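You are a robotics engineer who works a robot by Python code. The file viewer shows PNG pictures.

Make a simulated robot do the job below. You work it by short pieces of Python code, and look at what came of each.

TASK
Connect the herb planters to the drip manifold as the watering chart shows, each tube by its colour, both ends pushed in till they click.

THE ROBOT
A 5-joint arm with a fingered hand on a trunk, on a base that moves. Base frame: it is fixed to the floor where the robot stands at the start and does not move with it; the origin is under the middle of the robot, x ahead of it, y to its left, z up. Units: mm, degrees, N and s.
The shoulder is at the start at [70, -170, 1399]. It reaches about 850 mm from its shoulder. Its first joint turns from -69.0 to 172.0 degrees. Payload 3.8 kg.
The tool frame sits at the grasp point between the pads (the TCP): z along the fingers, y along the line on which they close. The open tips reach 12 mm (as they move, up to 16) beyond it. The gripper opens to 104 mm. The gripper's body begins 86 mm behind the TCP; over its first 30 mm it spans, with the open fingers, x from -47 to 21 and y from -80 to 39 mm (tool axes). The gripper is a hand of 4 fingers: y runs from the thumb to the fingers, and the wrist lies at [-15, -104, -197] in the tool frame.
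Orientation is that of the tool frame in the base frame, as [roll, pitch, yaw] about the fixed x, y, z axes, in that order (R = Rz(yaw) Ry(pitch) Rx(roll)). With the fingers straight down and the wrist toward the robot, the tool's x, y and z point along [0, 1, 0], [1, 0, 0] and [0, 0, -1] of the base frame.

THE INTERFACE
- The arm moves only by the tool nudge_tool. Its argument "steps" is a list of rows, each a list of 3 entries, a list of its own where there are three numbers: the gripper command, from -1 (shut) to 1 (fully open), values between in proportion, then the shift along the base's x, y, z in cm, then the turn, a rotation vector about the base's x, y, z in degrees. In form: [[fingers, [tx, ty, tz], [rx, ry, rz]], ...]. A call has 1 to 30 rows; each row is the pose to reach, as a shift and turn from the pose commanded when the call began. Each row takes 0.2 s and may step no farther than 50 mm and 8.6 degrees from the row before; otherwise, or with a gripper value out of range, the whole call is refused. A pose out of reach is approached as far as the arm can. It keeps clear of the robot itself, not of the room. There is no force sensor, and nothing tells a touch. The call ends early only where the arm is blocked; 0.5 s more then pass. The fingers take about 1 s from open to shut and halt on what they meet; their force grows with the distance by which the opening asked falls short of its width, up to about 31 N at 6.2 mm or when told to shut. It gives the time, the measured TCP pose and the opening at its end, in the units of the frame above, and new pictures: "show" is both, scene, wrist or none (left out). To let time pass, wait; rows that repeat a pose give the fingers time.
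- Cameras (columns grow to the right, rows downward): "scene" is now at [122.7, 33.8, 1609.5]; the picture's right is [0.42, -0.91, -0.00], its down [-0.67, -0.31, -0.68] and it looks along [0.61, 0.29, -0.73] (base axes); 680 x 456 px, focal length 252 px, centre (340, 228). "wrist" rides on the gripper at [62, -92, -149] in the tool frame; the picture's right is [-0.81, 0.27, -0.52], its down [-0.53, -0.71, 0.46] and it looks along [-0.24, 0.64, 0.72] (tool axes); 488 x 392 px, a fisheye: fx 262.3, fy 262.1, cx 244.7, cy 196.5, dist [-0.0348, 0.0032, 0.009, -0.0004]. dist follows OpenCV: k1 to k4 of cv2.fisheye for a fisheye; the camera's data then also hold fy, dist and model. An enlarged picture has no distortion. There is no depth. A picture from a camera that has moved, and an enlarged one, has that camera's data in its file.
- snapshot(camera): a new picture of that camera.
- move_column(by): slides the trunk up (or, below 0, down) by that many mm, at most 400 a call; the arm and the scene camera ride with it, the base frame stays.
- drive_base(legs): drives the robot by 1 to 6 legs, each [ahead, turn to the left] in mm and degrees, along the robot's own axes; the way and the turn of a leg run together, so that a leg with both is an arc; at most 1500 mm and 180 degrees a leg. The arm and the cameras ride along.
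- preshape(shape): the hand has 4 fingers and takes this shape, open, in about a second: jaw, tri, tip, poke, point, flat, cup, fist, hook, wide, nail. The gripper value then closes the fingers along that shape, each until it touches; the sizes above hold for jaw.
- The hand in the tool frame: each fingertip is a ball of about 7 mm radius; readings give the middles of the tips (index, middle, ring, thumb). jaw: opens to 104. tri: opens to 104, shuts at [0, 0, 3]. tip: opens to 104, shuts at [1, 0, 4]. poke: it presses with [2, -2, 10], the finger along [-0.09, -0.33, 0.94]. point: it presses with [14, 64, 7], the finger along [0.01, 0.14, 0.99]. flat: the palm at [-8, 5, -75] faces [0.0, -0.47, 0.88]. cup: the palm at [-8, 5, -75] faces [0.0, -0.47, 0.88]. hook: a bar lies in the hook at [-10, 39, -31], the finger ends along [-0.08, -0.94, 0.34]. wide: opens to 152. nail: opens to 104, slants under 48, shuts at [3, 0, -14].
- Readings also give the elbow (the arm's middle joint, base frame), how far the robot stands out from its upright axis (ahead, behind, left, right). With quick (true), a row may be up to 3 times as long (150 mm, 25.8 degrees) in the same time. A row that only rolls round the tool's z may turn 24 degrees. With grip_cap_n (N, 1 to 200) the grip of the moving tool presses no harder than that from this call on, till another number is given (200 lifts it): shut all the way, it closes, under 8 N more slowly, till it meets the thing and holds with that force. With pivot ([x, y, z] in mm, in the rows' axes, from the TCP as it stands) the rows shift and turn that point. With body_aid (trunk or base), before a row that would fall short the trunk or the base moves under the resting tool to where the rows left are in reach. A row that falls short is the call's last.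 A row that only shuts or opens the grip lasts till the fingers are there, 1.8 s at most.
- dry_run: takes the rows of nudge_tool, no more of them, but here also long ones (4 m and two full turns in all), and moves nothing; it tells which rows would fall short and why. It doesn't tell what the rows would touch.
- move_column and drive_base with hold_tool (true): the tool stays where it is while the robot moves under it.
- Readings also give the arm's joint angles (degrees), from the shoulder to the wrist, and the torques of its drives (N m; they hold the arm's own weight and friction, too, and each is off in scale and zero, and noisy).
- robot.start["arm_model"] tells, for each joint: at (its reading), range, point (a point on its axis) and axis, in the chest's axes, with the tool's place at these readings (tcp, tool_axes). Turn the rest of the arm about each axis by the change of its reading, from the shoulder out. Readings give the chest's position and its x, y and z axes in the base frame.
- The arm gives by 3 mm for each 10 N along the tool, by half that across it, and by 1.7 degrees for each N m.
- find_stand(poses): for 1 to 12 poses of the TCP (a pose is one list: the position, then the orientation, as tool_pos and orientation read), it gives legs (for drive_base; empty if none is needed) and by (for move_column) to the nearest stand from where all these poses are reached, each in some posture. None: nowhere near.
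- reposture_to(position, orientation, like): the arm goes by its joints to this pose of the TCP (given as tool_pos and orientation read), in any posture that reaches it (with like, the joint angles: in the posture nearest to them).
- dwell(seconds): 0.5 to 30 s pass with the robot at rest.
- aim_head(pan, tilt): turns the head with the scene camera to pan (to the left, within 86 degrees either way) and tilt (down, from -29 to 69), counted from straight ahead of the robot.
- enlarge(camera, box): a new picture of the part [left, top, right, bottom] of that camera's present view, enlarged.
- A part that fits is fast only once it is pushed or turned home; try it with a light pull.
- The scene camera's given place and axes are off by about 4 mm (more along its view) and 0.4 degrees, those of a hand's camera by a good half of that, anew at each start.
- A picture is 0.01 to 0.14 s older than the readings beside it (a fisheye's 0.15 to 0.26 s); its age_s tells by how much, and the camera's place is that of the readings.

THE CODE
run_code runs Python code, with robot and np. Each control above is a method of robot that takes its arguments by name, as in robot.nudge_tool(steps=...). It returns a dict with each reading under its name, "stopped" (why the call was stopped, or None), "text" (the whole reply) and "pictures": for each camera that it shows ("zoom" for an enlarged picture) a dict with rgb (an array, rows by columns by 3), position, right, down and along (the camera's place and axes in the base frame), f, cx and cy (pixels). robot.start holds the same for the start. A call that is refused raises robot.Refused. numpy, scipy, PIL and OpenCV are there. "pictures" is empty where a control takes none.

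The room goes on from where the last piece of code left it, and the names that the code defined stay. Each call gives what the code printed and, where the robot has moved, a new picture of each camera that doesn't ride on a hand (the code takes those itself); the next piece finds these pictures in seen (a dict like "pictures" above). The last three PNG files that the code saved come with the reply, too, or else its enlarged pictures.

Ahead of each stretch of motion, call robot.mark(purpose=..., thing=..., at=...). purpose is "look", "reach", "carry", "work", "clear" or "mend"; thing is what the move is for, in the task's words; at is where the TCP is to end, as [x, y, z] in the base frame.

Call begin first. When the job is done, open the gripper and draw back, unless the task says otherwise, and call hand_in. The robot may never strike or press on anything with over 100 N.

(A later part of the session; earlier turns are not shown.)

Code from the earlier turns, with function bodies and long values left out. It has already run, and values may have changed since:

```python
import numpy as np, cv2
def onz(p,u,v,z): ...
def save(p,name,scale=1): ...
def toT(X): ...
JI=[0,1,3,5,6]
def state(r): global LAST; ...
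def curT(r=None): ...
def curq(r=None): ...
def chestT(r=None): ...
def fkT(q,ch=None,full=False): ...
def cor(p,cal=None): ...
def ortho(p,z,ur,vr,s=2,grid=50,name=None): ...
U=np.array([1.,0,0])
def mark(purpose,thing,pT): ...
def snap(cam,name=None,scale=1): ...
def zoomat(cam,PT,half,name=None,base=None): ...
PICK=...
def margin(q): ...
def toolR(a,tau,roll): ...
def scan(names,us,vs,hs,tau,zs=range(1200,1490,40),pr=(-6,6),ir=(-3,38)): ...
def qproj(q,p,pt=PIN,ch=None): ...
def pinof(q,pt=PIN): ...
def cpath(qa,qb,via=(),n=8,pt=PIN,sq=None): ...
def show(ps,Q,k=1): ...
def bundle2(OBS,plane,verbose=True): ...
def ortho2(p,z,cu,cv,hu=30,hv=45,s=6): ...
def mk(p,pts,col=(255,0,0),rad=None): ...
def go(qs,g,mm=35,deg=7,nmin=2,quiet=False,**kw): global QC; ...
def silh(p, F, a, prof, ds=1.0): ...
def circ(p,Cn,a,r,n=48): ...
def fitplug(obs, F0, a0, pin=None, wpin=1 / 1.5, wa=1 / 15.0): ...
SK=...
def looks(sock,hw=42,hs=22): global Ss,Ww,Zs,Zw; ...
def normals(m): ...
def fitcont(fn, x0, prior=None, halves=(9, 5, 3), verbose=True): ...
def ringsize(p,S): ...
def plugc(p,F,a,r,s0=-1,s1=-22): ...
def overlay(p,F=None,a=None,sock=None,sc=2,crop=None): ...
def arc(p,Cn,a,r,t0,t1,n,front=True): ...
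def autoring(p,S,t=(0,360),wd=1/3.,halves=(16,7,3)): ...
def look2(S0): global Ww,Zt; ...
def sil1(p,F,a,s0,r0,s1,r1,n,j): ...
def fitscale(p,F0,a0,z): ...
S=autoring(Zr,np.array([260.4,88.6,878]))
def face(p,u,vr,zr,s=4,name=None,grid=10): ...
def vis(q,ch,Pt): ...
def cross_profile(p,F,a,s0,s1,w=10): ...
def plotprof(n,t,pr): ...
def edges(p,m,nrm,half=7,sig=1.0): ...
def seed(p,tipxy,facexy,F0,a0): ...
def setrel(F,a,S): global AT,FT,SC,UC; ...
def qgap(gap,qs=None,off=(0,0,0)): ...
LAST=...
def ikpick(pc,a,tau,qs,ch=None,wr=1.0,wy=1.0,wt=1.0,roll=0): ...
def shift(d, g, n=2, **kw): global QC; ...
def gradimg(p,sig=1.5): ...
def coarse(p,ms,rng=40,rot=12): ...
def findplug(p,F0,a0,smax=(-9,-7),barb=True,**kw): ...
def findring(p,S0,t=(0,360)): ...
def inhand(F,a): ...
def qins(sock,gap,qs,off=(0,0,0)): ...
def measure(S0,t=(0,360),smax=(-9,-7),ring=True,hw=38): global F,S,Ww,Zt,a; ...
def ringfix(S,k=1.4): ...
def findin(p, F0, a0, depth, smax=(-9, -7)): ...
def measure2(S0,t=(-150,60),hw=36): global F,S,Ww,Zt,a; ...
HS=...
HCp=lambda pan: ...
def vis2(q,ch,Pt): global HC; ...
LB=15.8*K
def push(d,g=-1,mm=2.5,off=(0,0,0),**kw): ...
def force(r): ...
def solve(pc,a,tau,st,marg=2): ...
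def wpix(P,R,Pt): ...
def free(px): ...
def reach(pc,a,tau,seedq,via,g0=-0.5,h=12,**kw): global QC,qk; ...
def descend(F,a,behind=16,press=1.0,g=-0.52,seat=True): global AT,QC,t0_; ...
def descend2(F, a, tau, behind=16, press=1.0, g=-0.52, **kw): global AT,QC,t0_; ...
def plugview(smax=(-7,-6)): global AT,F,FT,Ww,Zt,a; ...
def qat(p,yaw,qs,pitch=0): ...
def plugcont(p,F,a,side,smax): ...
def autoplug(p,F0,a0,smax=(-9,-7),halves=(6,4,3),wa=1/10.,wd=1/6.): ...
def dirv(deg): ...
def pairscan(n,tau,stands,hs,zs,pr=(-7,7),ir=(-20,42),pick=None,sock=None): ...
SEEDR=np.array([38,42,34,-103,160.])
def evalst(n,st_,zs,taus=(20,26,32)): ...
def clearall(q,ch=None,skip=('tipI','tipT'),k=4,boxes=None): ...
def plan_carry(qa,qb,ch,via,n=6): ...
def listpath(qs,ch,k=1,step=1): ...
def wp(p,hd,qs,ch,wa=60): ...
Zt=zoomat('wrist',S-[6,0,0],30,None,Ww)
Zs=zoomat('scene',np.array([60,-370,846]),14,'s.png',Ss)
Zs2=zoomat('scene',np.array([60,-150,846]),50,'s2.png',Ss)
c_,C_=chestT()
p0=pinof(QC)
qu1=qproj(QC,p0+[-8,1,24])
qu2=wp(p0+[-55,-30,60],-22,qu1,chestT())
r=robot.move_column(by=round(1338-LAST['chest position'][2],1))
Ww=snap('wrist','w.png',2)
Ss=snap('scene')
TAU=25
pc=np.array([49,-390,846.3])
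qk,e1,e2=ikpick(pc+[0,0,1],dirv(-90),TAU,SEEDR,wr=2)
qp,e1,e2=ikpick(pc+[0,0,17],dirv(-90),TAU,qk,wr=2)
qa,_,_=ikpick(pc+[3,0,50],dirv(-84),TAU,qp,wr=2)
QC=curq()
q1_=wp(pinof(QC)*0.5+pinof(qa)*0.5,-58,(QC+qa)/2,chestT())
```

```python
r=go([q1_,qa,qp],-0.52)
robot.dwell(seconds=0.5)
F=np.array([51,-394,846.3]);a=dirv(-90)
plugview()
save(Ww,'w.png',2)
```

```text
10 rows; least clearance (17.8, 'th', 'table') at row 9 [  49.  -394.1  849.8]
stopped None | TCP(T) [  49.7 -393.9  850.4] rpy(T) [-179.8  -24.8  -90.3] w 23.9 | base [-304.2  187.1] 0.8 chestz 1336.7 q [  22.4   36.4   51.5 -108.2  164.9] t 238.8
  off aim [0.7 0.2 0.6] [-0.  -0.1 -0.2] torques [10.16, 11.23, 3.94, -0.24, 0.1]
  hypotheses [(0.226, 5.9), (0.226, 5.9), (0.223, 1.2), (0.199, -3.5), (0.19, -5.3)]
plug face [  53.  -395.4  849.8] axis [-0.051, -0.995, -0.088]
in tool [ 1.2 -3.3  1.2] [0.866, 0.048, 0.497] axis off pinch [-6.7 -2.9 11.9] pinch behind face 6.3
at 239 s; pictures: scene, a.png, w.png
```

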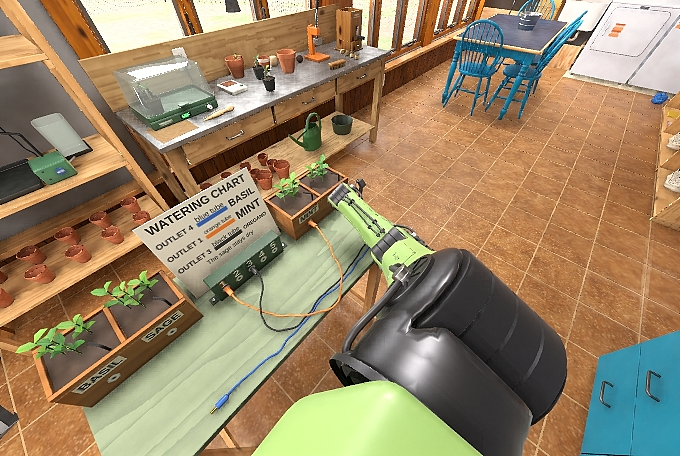

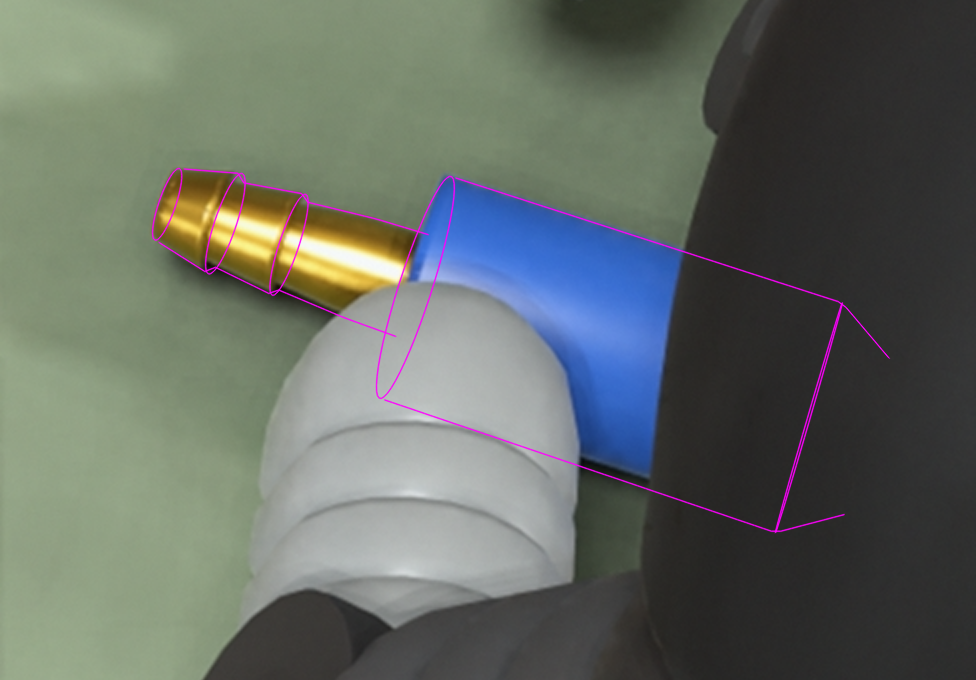

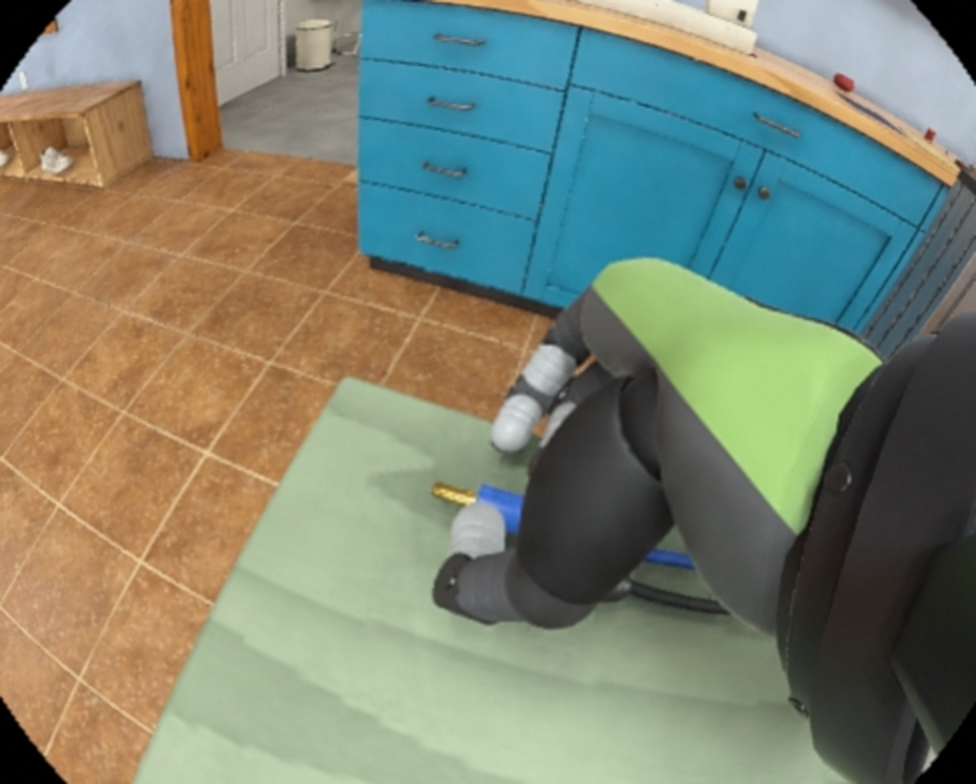

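```python
def onplane(p,F,z=846.3):
    o_=toT(cor(p)['position']);return o_+(F-o_)*(z-o_[2])/(F[2]-o_[2])
T_=onplane(Zt,F+LB*a);F=onplane(Zt,F);a=(T_-F)/np.linalg.norm(T_-F);print(F,a,np.linalg.norm(T_-F))
P,R=curT();pin=P+R@np.array([2.3,0,-14.3]);QC=curq();p0=pinof(QC);t0_=np.array(LAST['joint torques'])[JI]
d1_=(F-5*a)+[0,0,2.0]-pin;d2_=(F-16.5*a)+[0,0,1.2]-pin;print(d1_,d2_)
qa,_,_=ikpick(p0+d1_*[1,1,0.8],dirv(-90),TAU,QC,wr=2);qb,_,_=ikpick(p0+d1_+0.25*(d2_-d1_),dirv(-90),TAU,qa,wr=2);qc,_,e2=ikpick(p0+d2_,dirv(-90),TAU,qb,wr=2);print(e2)
r=go([qa,qb,qc],-0.52,mm=4,deg=3,quiet=True);force(r)
robot.dwell(seconds=0.5)
plugview()
save(Ww,'w.png',2)
```

```text
[  51.1 -395.6  846.3] [-0. -1.  0.] 15.984990565631263
[  1.5  -0.6 -16. ] [  1.5  10.9 -16.8]
[ 0.5 -0.1 -1.4]
stopped None | TCP(T) [  51.2 -382.3  833.3] rpy(T) [-179.6  -23.4  -89.9] w 26.2 | base [-304.2  187.1] 0.8 chestz 1336.7 q [  22.7   34.9   49.4 -106.4  164.8] t 241.6
  off aim [-0.7  0.3 -1. ] [0.2 0.1 0.4] torques [9.58, 10.8, 3.68, -0.4, 0.03]
  push force (N) [-0.6  0.9 -0.7] dtorque [-0.6 -0.4 -0.3 -0.2 -0.1]
  hypotheses [(0.313, -0.5), (0.313, -0.5), (0.313, -0.6), (0.313, -0.2), (0.267, -6.1)]
plug face [  49.5 -395.   845.4] axis [0.035, -0.999, -0.013]
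in tool [16.4  1.7 -6.1] [0.912, -0.03, 0.409] axis off pinch [-0.9  2.8  2.2] pinch behind face 16.3
at 242 s; pictures: scene, a.png, w.png
```

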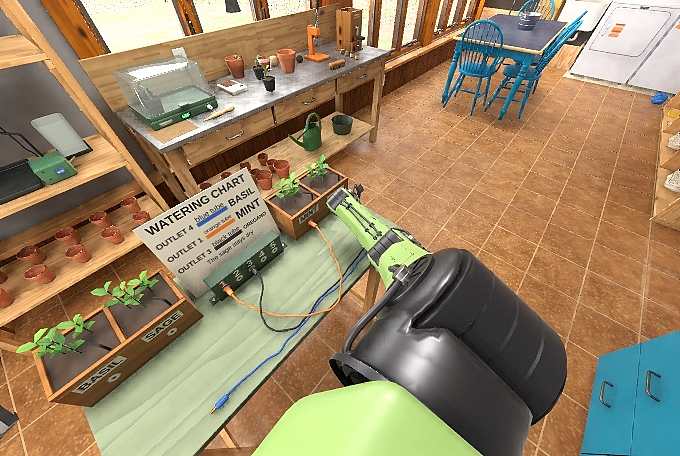

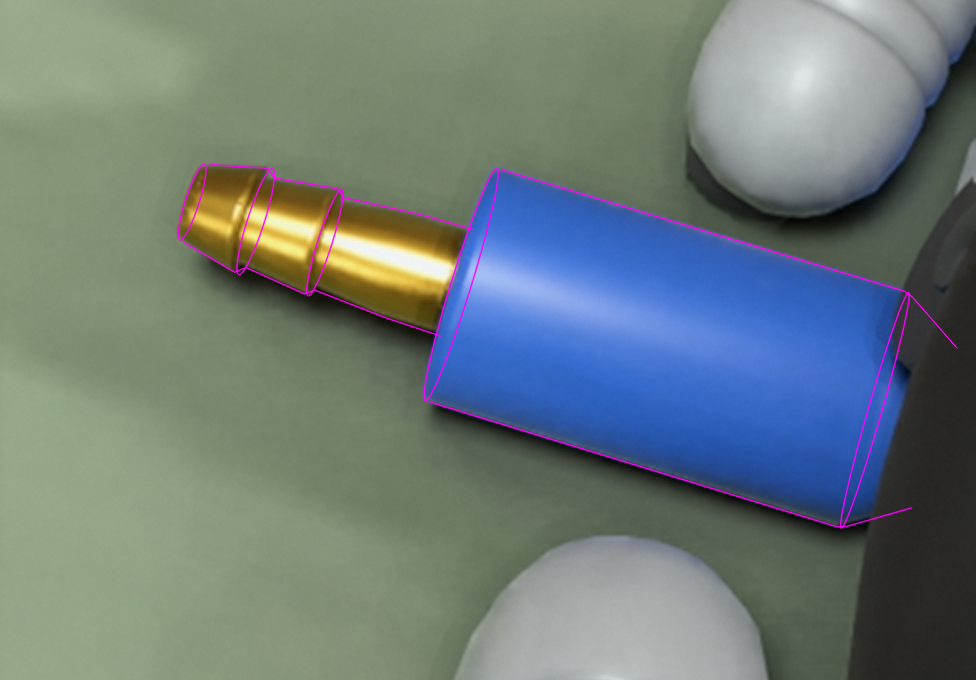

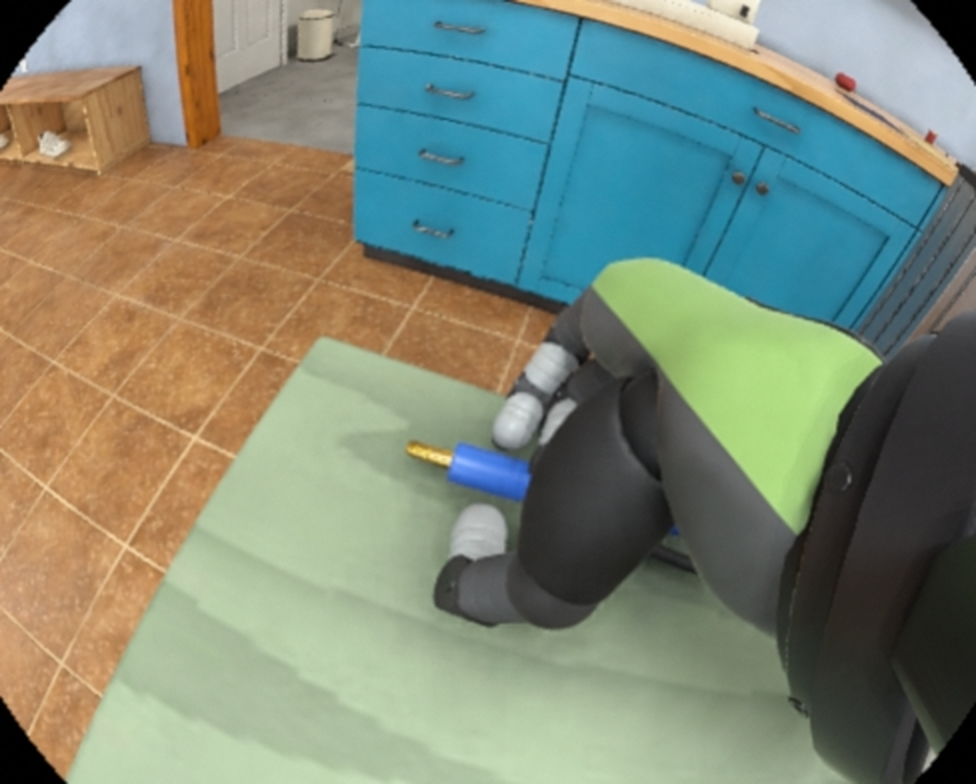

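```python
r=robot.nudge_tool(steps=[[-1,[0,0,0],[0,0,0]]],grip_cap_n=5);state(r)
robot.dwell(seconds=0.5)
plugview()
c_,C_=chestT();print(c_)
QC=curq();p0=pinof(QC);qd=qproj(QC,p0+[0,0,-2.5]);ql=qproj(QC,p0+[0,-2,20])
qs_=[ql]
for p_,hd in (([75,-385,895],-75),([125,-350,915],-52),([170,-270,925],-27),([195,-170,918],-10),([208,-85,900],-2)): qs_.append(wp(p_,hd,qs_[-1],chestT()))
qi=qins(SK['o4'],14,qs_[-1]);qs_.append(qi);listpath(qs_,chestT(),k=2)
```

```text
stopped None | TCP(T) [  51.2 -382.5  833.4] rpy(T) [-179.7  -23.5  -89.8] w 13.5 | base [-304.2  187.1] 0.8 chestz 1336.7 q [  22.7   34.9   49.4 -106.4  164.8] t 242.9
  hypotheses [(0.298, -1.7), (0.297, -1.7), (0.297, -1.6), (0.277, -4.6), (0.249, 7.3)]
plug face [  51.2 -394.8  845.3] axis [0.09, -0.996, -0.011]
in tool [16.   0.1 -6. ] [0.909, -0.084, 0.408] axis off pinch [-0.6  2.4  1.7] pinch behind face 15.0
[-304.6  184.9 1336.7]
[  51.1 -381.   868.5] hd -87 pitch -1 roll -1 [  24.    35.9   50.2 -110.6  165. ] [(22.4, 'th', 'table'), (24.9, 'idx', 'table')]
[  75. -385.  895.] hd -75 pitch 0 roll 2 [  19.4   37.7   63.5 -110.9  157.3] [(49.9, 'idx', 'table'), (50.5, 'th', 'table')]
[ 125. -350.  915.] hd -52 pitch -0 roll 7 [  13.9   37.2   80.2 -106.6  143.7] [(67.2, 'idx', 'table'), (73.3, 'th', 'table')]
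[ 170. -270.  925.] hd -27 pitch -0 roll 12 [  10.1   32.8   94.5 -101.5  127.8] [(63.0, 'th', 'plR'), (71.2, 'cam', 'plantsR')]
[ 195. -170.  918.] hd -10 pitch 0 roll 19 [  9.1  23.8 101.8 -98.4 115.6] [(54.9, 'th', 'man'), (55.2, 'th', 'plR')]
[208. -85. 900.] hd -2 pitch 0 roll 27 [  9.5  14.4 102.1 -96.1 109.5] [(40.8, 'th', 'man'), (41.9, 'idx', 'table')]
[213.9 -42.7 881.3] hd 0 pitch 0 roll 31 [  9.8   9.4  99.3 -93.1 108.3] [(20.9, 'idx', 'table'), (30.4, 'midk', 'table')]
at 244 s; pictures: scene, a.png
```

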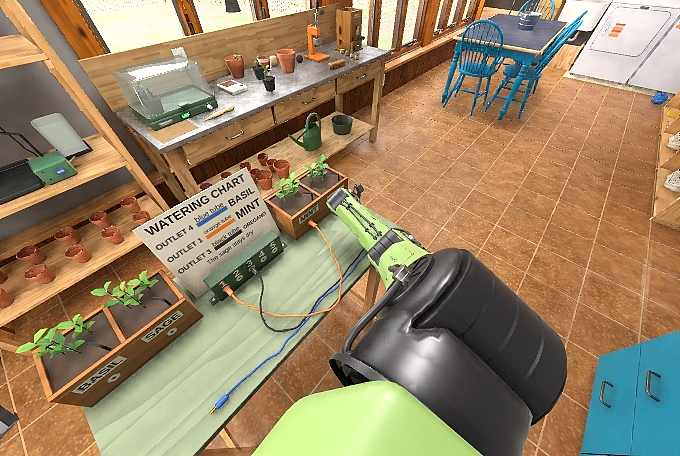

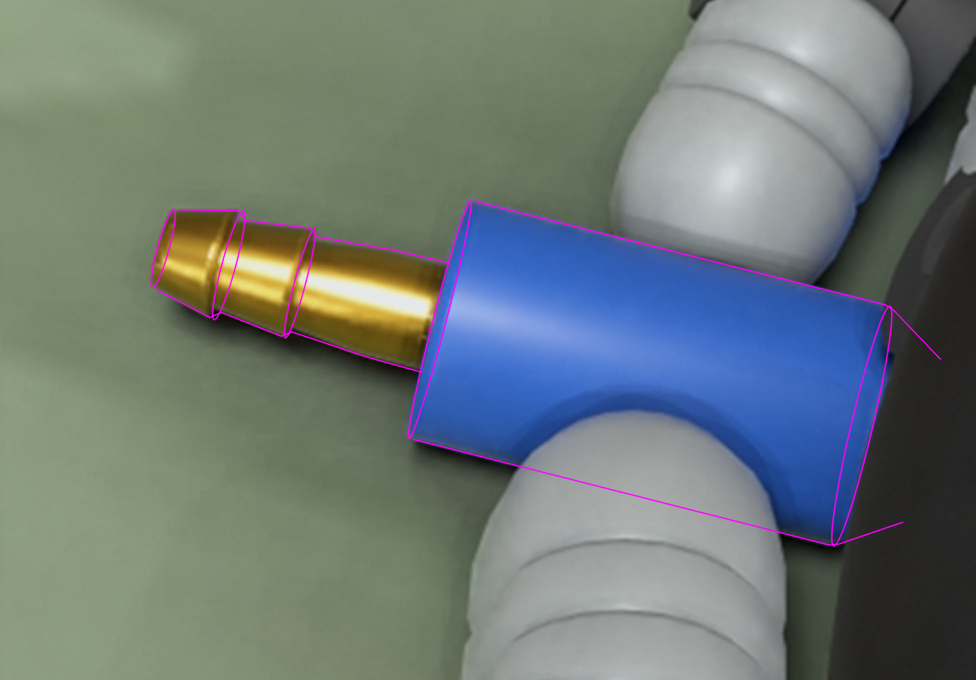

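```python
r=go([qd],-1,mm=3,quiet=True,grip_cap_n=11)
print(LAST['fingertips'])
if 4<LAST['width']<11:
    mark('carry','blue tube, end for outlet 4',fkT(qi)[0])
    r=go(qs_,-1,mm=25,deg=6)
    robot.dwell(seconds=1.0)
    Ww=snap('wrist','w.png',2)
    measure(SK['o4'])
```

```text
stopped None | TCP(T) [  50.5 -383.2  833.3] rpy(T) [-179.7  -23.3  -89.9] w 8.1 | base [-304.2  187.1] 0.8 chestz 1336.7 q [  22.8   34.9   48.9 -106.   164.8] t 244.4
  off aim [-0.8 -0.5  1. ] [ 0.2  0.2 -0.4] torques [9.36, 8.87, 3.77, 0.07, 0.03]
[[4.0, 9.5, -14.1], [-9.0, -1.9, -57.7], [-25.3, -3.5, -63.4], [3.0, -13.2, -14.7]]
30 rows; least clearance (12.9, 'th', 'table') at row 0 [  48.5 -382.9  845. ]
stopped None | TCP(T) [216.5 -35.4 868.3] rpy(T) [-147.1  -18.1  -17.2] w 7.7 | base [-304.2  187.1] 0.8 chestz 1335.9 q [  9.7   9.4  99.4 -93.1 108.5] t 251.2
  off aim [ 0.3  0.3 -1.5] [-0.   0.  -0.2] torques [9.86, 2.89, 5.33, 0.3, 0.05]
  hypotheses [(0.274, -2.7), (0.274, -1.8), (0.274, -1.7), (0.257, 2.9), (0.238, -5.9)]
plug face [228.7 -42.1 876.8] axis [0.999, 0.017, 0.047]
  median residual px 0.09 n 93
ring [259.  -43.2 878.7]
in tool [15.6  0.3 -4.8] [0.917, -0.126, 0.379] axis off pinch [-0.9  3.4  3.4] pinch behind face 14.2
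tip to socket [14.4 -1.4  1.1]
at 252 s; pictures: scene, w.png, a.png
```

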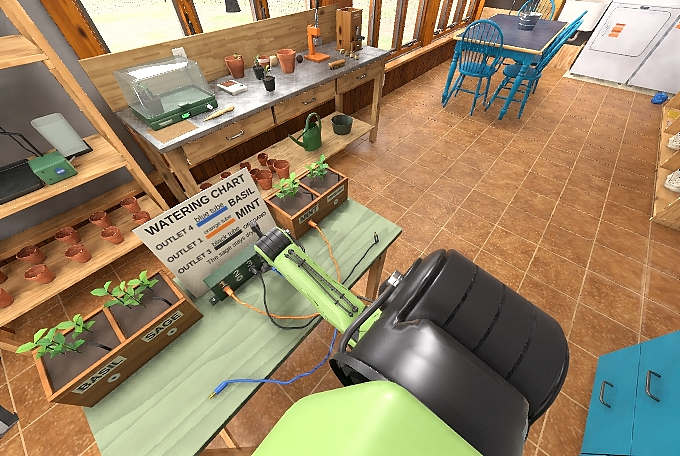

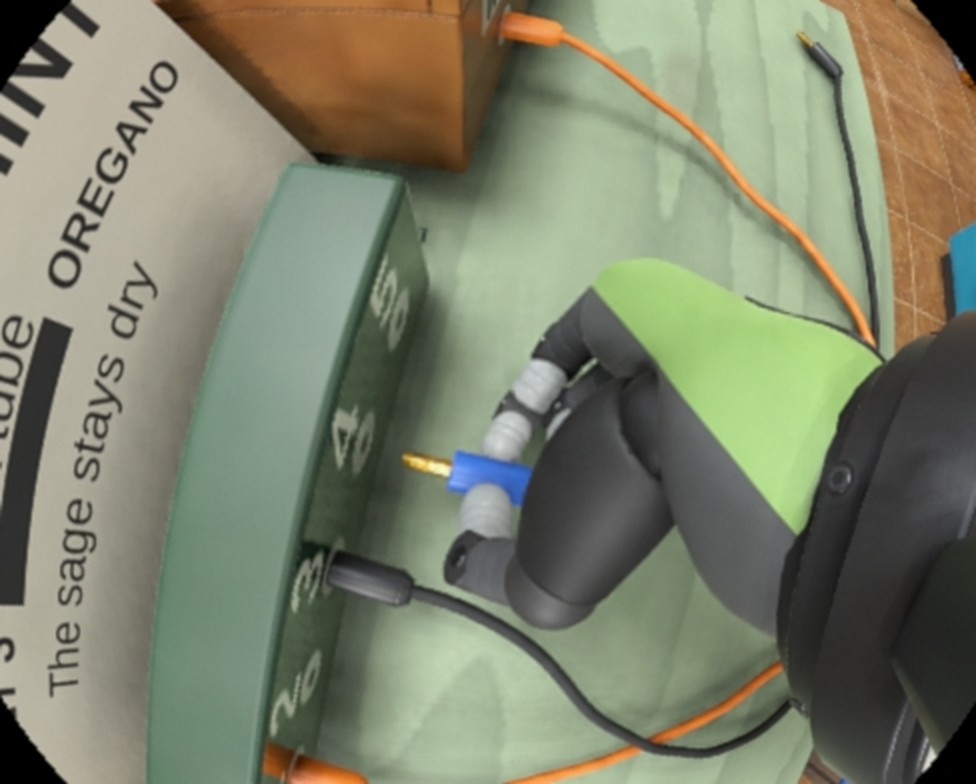

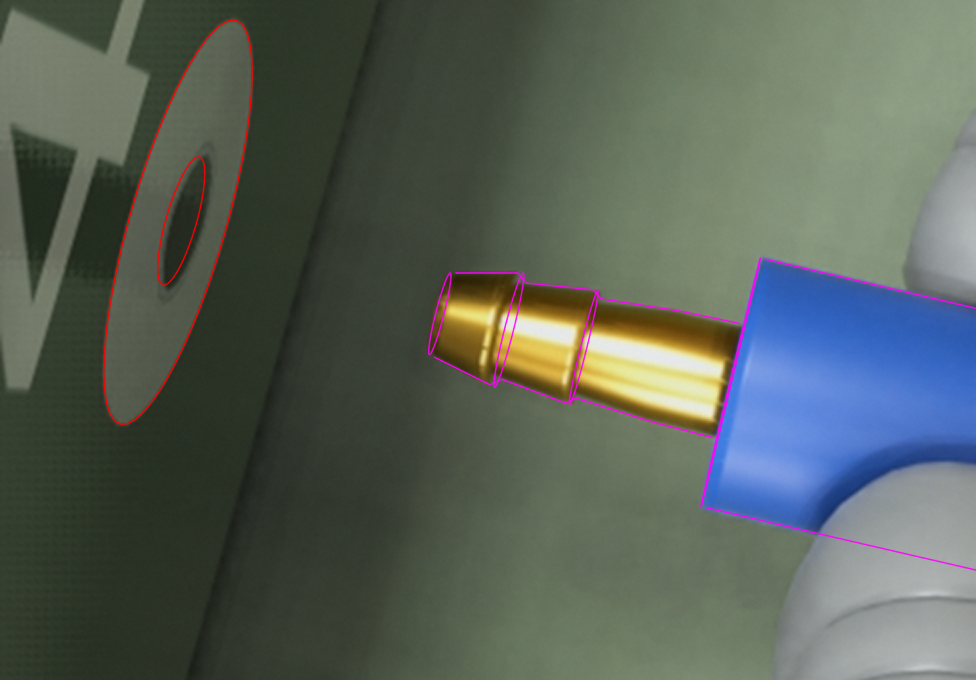

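```python
Ss=snap('scene');Zs=zoomat('scene',np.array([20,120,845]),55,'s.png',Ss)
Zs1=zoomat('scene',np.array([65,255,846]),20,'s1.png',Ss)
import time as _t;_t.sleep(1.5)
Zs2=zoomat('scene',np.array([65,255,846]),20,'s2.png',Ss)
def bluec(p):
    im=p['rgb'].astype(int);m=(im[...,2]>im[...,0]+60)&(im[...,2]>im[...,1]+30);ys,xs=np.nonzero(m);return xs.mean(),ys.mean(),xs.min()
print(bluec(Zs1),bluec(Zs2))
```

```text
(np.float64(456.63473420199426), np.float64(101.06111213066617), np.int64(313)) (np.float64(456.64338145338877), np.float64(101.05340102764865), np.int64(313))
at 252 s; pictures: s.png, s1.png, s2.png
```

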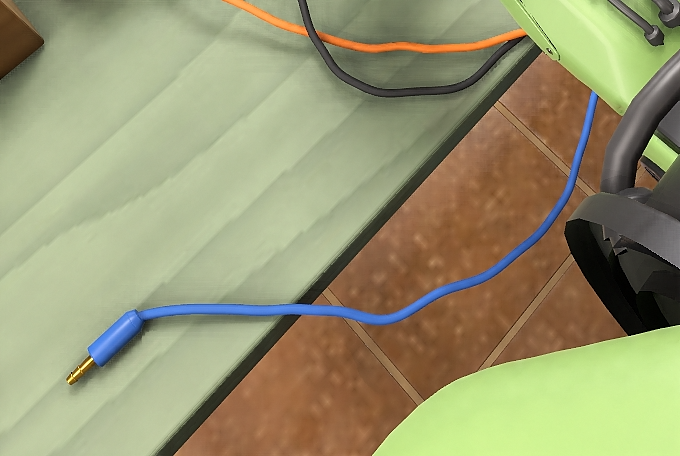

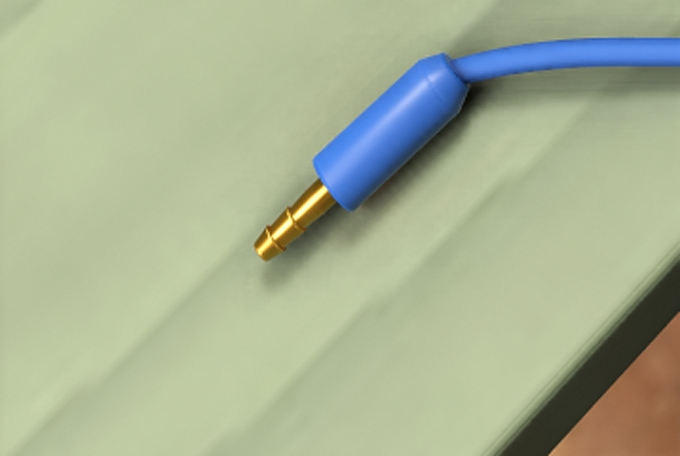

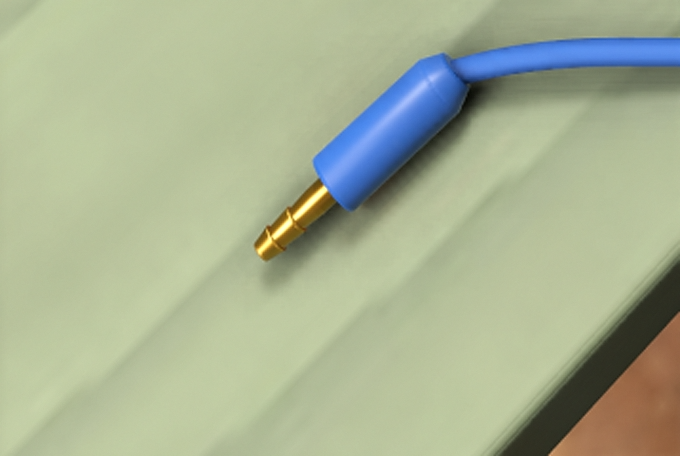

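```python
setrel(F,a,S);OFF=(0,0.1,0.6)
q_=qgap(3.2,off=OFF);qe=qgap(-16,off=OFF)
P,R=fkT(qe)
for c,rr,n in HS[:6]:
    p_=P+R@np.array(c,float);print(n,p_,'to black plug',round(np.hypot(p_[1]-0.3,p_[2]-879.3)-6.75-rr,1))
r=go([q_],-1,mm=4,deg=3)
robot.dwell(seconds=0.5)
measure(S)
```

```text
in tool [15.6  0.3 -4.8] [0.917, -0.126, 0.379] tip to socket [14.4 -1.4  1.1]
tipI [242.3 -54.7 876.4] to black plug 41.3
tipT [245.8 -31.1 891.1] to black plug 19.8
idx [239.  -71.2 873.1] to black plug 56.0
idx2 [232. -92. 893.] to black plug 75.5
th [245.7 -18.6 905.3] to black plug 15.4
th2 [231.2 -30.3 935.3] to black plug 40.1
4 rows; least clearance (20.6, 'idx', 'table') at row 0 [219.6 -35.6 869.2]
stopped None | TCP(T) [228.3 -36.2 871.7] rpy(T) [-147.5  -15.2  -18.3] w 7.7 | base [-304.2  187.1] 0.8 chestz 1335.9 q [ 13.6   9.1  95.6 -96.2 108.5] t 253.4
  off aim [-0.  -0.  -0.1] [ 0.   0.1 -0.4] torques [10.67, 2.99, 4.86, 0.33, 0.1]
  hypotheses [(0.247, 0.8), (0.247, 0.8), (0.244, -0.2), (0.241, 2.1), (0.21, -3.5)]
plug face [241.  -41.7 881.4] axis [1.0, -0.008, -0.017]
  median residual px 0.18 n 93
ring [260.3 -42.6 879.9]
in tool [15.9 -2.  -5.5] [0.914, -0.116, 0.389] axis off pinch [-0.9  1.   2.4] pinch behind face 14.6
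tip to socket [ 3.4 -0.7 -1.2]
at 254 s; pictures: scene, a.png
```

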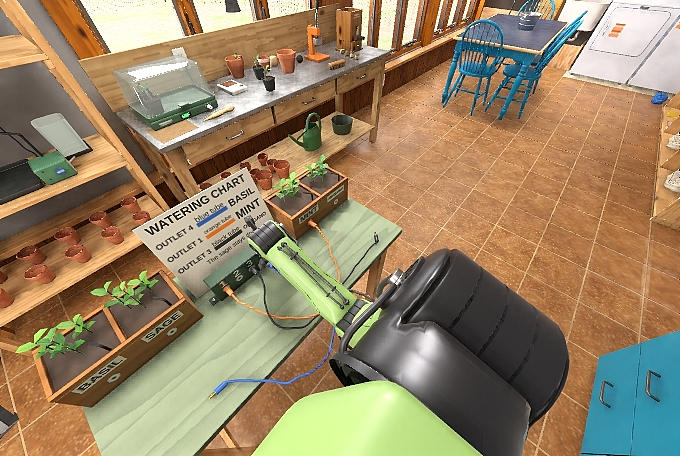

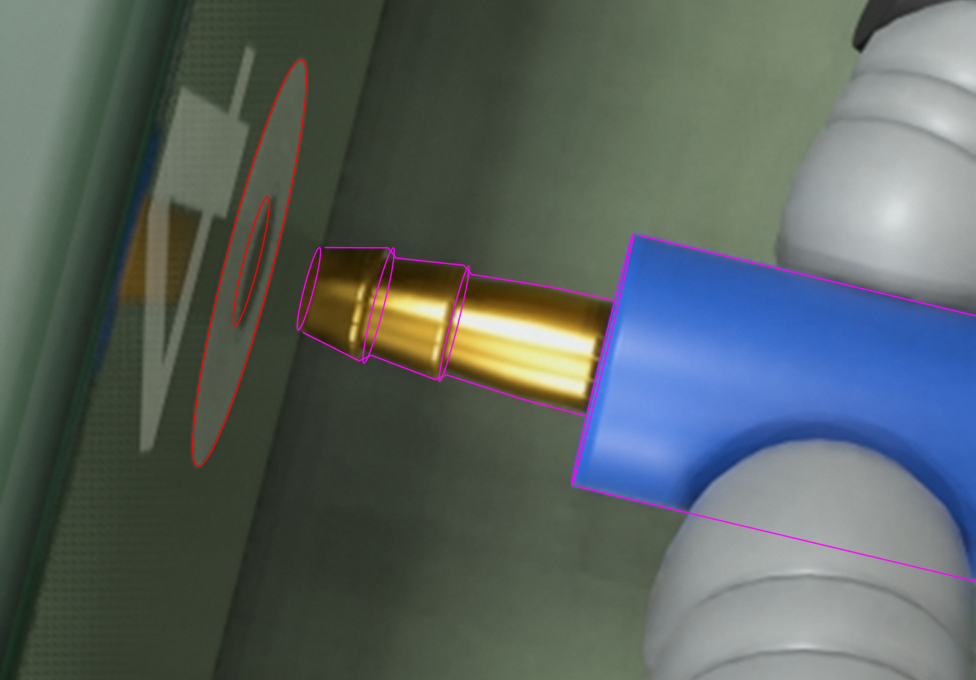

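```python
setrel(F,a,S);t0_=np.array(LAST['joint torques'])[JI]
mark('work','blue tube, plug into outlet 4',fkT(qgap(-16))[0])
r=go([qgap(1.5,off=OFF),qgap(-2.5,off=OFF)],-1,mm=2,deg=2);force(r)
robot.dwell(seconds=0.5)
measure2(S)
```

```text
in tool [15.9 -2.  -5.5] [0.914, -0.116, 0.389] tip to socket [ 3.4 -0.7 -1.2]
5 rows; least clearance (18.0, 'th', 'man') at row 4 [234.4 -37.1 870.6]
stopped None | TCP(T) [234.2 -36.5 871.4] rpy(T) [-147.3  -15.8  -17.7] w 7.8 | base [-304.2  187.1] 0.8 chestz 1335.9 q [ 14.    9.1  94.6 -94.9 108. ] t 255.4
  off aim [-0.2  0.6  0.8] [ 0.1  0.5 -0.2] torques [11.07, 3.08, 5.46, 0.62, 0.07]
  push force (N) [1.  0.7 0.8] dtorque [ 0.4  0.1  0.6  0.3 -0. ]
  median residual px 0.05 n 153
plug face [245.1 -43.2 880.5] axis [0.999, 0.008, -0.05]
  median residual px 0.18 n 93
ring [259.1 -43.4 880.2]
in tool [14.5 -0.3 -6.2] [0.9, -0.096, 0.426] axis off pinch [-0.6  2.2  1.8] pinch behind face 12.9
face to socket [13.9 -0.2 -0.3] tip to socket [-2.  -0.3  0.5]
at 256 s; pictures: scene, a.png, b.png
```

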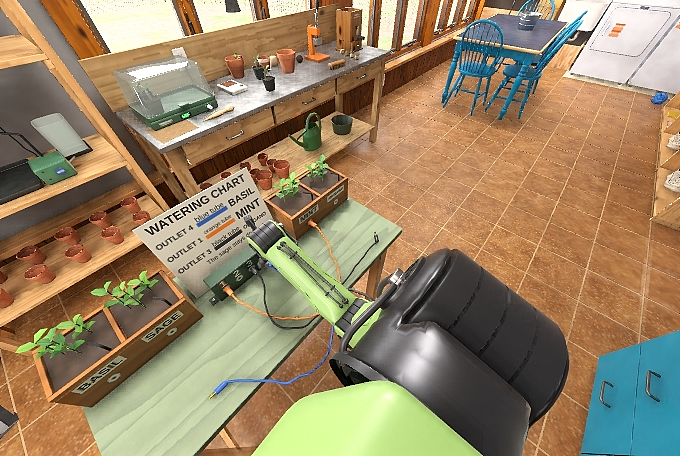

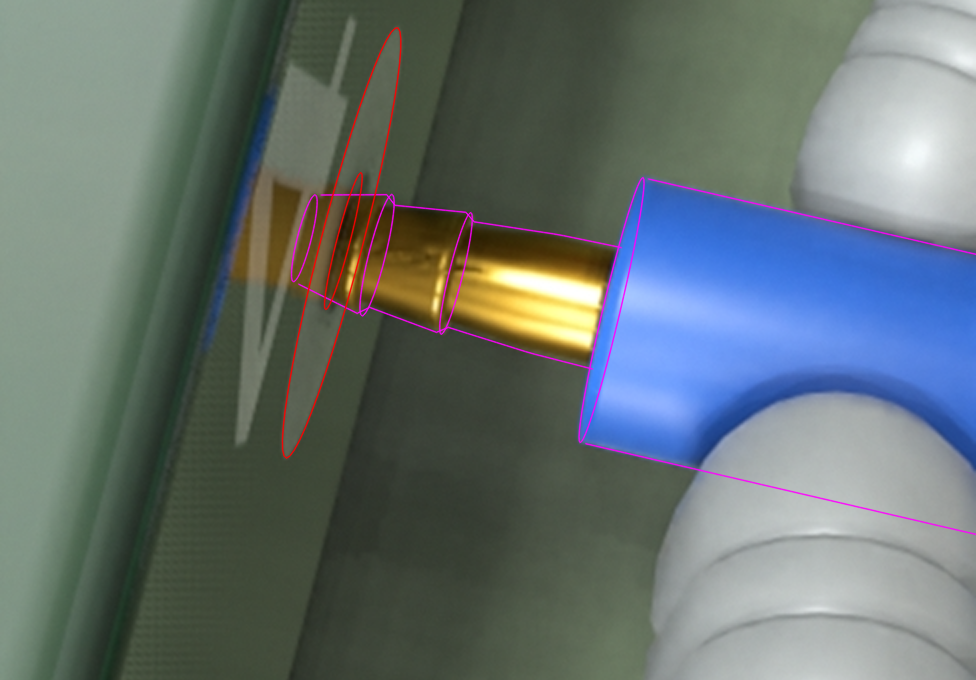

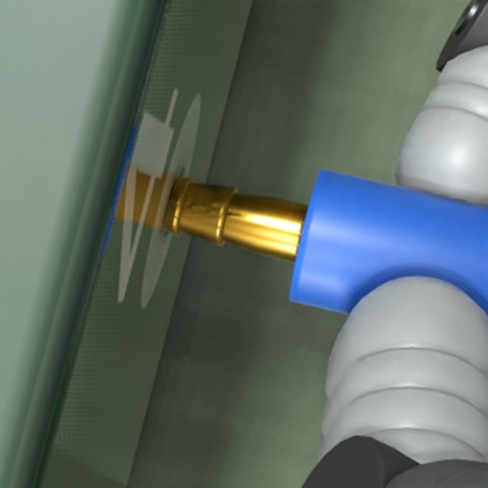

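```python
t0_=np.array(LAST['joint torques'])[JI]
r=push(8,grip_cap_n=18);f_=force(r)
if f_[0]<8 and LAST['width']>3:
    r=push(13,grip_cap_n=27);force(r)
robot.dwell(seconds=0.5)
Ww=snap('wrist');Zt=zoomat('wrist',S-[8,0,0],38,None,Ww);save(Zt,'b.png',2)
```

```text
stopped None | TCP(T) [238.6 -37.2 869.9] rpy(T) [-147.2  -15.7  -17.7] w 6.4 | base [-304.3  187.2] 0.8 chestz 1335.4 q [ 15.    9.   93.  -94.3 107.9] t 257.1
  off aim [-3.8 -0.1 -0.8] [ 0.1  0.5 -0.1] torques [13.89, 3.01, 5.42, 1.46, 0.12]
  push force (N) [ 4.7  0.1 -0.9] dtorque [ 2.8 -0.1 -0.   0.8  0. ]
stopped None | TCP(T) [248.4 -37.2 869. ] rpy(T) [-147.   -15.9  -17.8] w 5.7 | base [-304.3  187.2] 0.8 chestz 1335.9 q [ 16.6   8.8  90.2 -93.  107.8] t 259.0
  off aim [-7.6  0.8 -1.6] [ 0.   0.3 -0.2] torques [17.52, 3.25, 7.29, 2.73, 0.32]
  push force (N) [ 9.8 -0.6  2.1] dtorque [6.4 0.2 1.8 2.1 0.2]
at 260 s; pictures: scene, b.png
```

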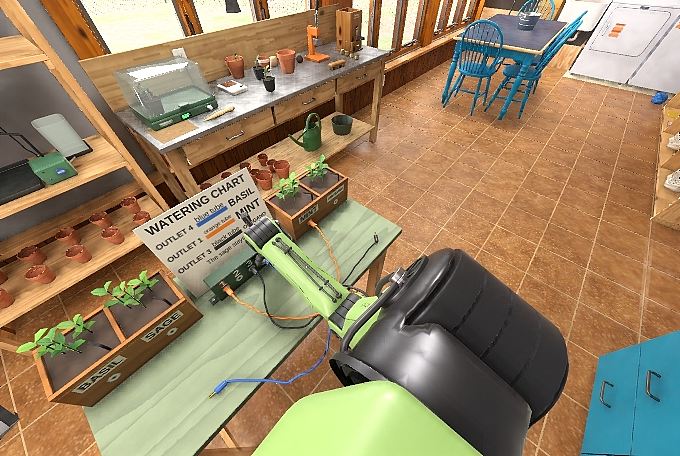

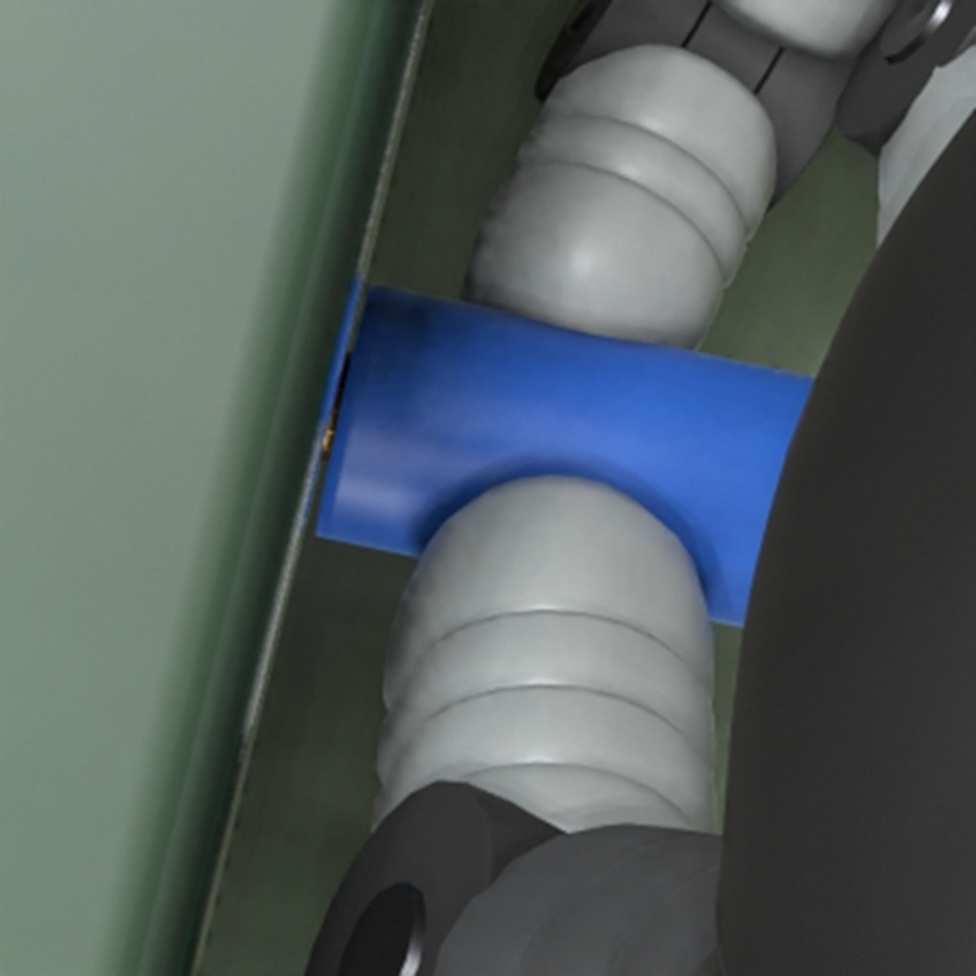

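```python
r=push(3,grip_cap_n=28);force(r)
Ww=snap('wrist');Zt=zoomat('wrist',S-[6,0,0],30,None,Ww);save(Zt,'a.png',2)
r=push(-13,mm=4);force(r)
robot.dwell(seconds=0.5)
Ww=snap('wrist');Zt=zoomat('wrist',S-[6,0,0],30,None,Ww);save(Zt,'b.png',2)
```

```text
stopped None | TCP(T) [251.  -36.7 868.4] rpy(T) [-146.9  -15.5  -17.9] w 5.9 | base [-304.3  187.2] 0.8 chestz 1337.3 q [ 17.2   8.7  89.4 -93.2 107.8] t 260.2
  off aim [-6.8  1.6 -3. ] [ 0.2  0.7 -0.3] torques [19.22, 3.42, 7.92, 3.44, 0.4]
  push force (N) [13.2 -0.8  2.4] dtorque [8.1 0.3 2.5 2.8 0.3]
stopped None | TCP(T) [248.3 -36.  868.8] rpy(T) [-147.   -16.   -17.7] w 5.0 | base [-303.9  187.1] 0.8 chestz 1336.4 q [ 15.9   8.9  91.7 -93.5 107.9] t 261.2
  off aim [ 4.6  0.9 -4.6] [ 0.2  0.3 -0.1] torques [10.71, 4.67, 6.6, -0.38, -0.01]
  push force (N) [-7.9 -1.3  6.5] dtorque [-0.4  1.6  1.1 -1.  -0.1]
at 262 s; pictures: scene, a.png, b.png
```

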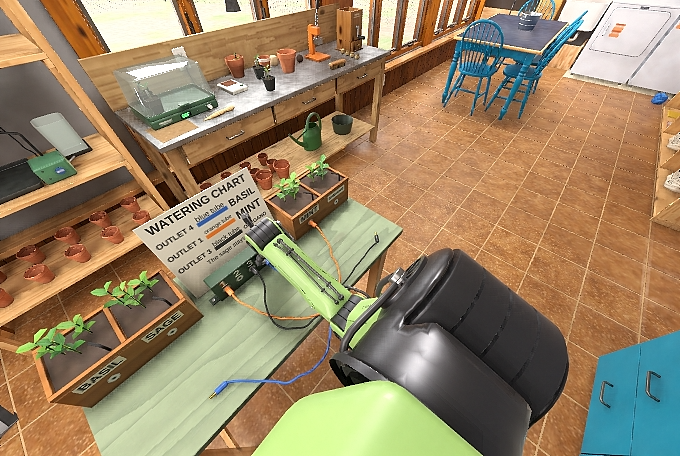

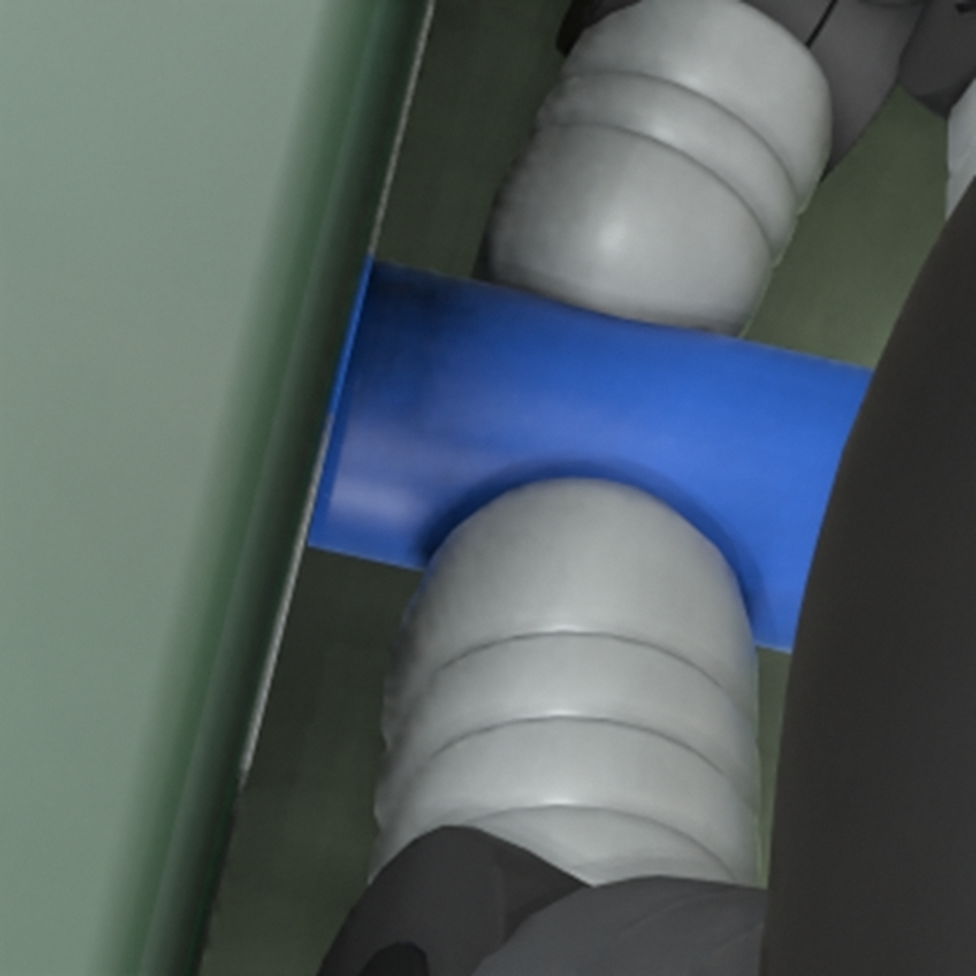

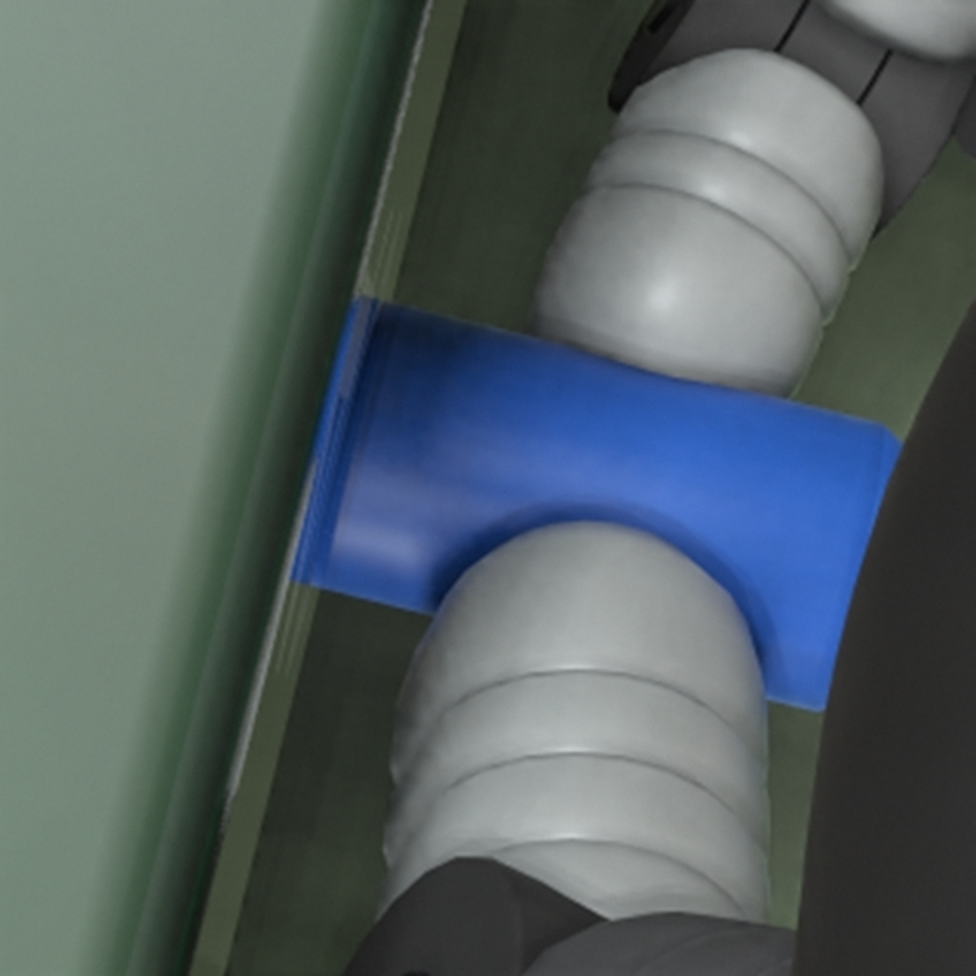

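```python
mark('clear','blue tube at outlet 4',curT()[0]+[-40,-30,60])
r=push(3,g=-0.52,mm=3)
Ss=snap('scene');Zs=zoomat('scene',np.array([70,-350,846]),14,'s.png',Ss)
im=ortho(Zs,846.3,(20,130),(-420,-280),s=6,grid=25,name='o.png')
Zs2=zoomat('scene',np.array([60,-150,846]),60,'s2.png',Ss)
```

```text
stopped None | TCP(T) [249.3 -37.3 872.2] rpy(T) [-147.   -16.   -17.8] w 19.3 | base [-304.3  187.1] 0.8 chestz 1337.3 q [ 16.3   8.9  91.4 -93.7 107.9] t 262.6
  off aim [-0.5 -0.8  1.8] [ 0.1  0.1 -0.2] torques [10.72, 2.77, 5.65, 0.3, 0.08]
at 263 s; pictures: scene, s.png, o.png, s2.png
```

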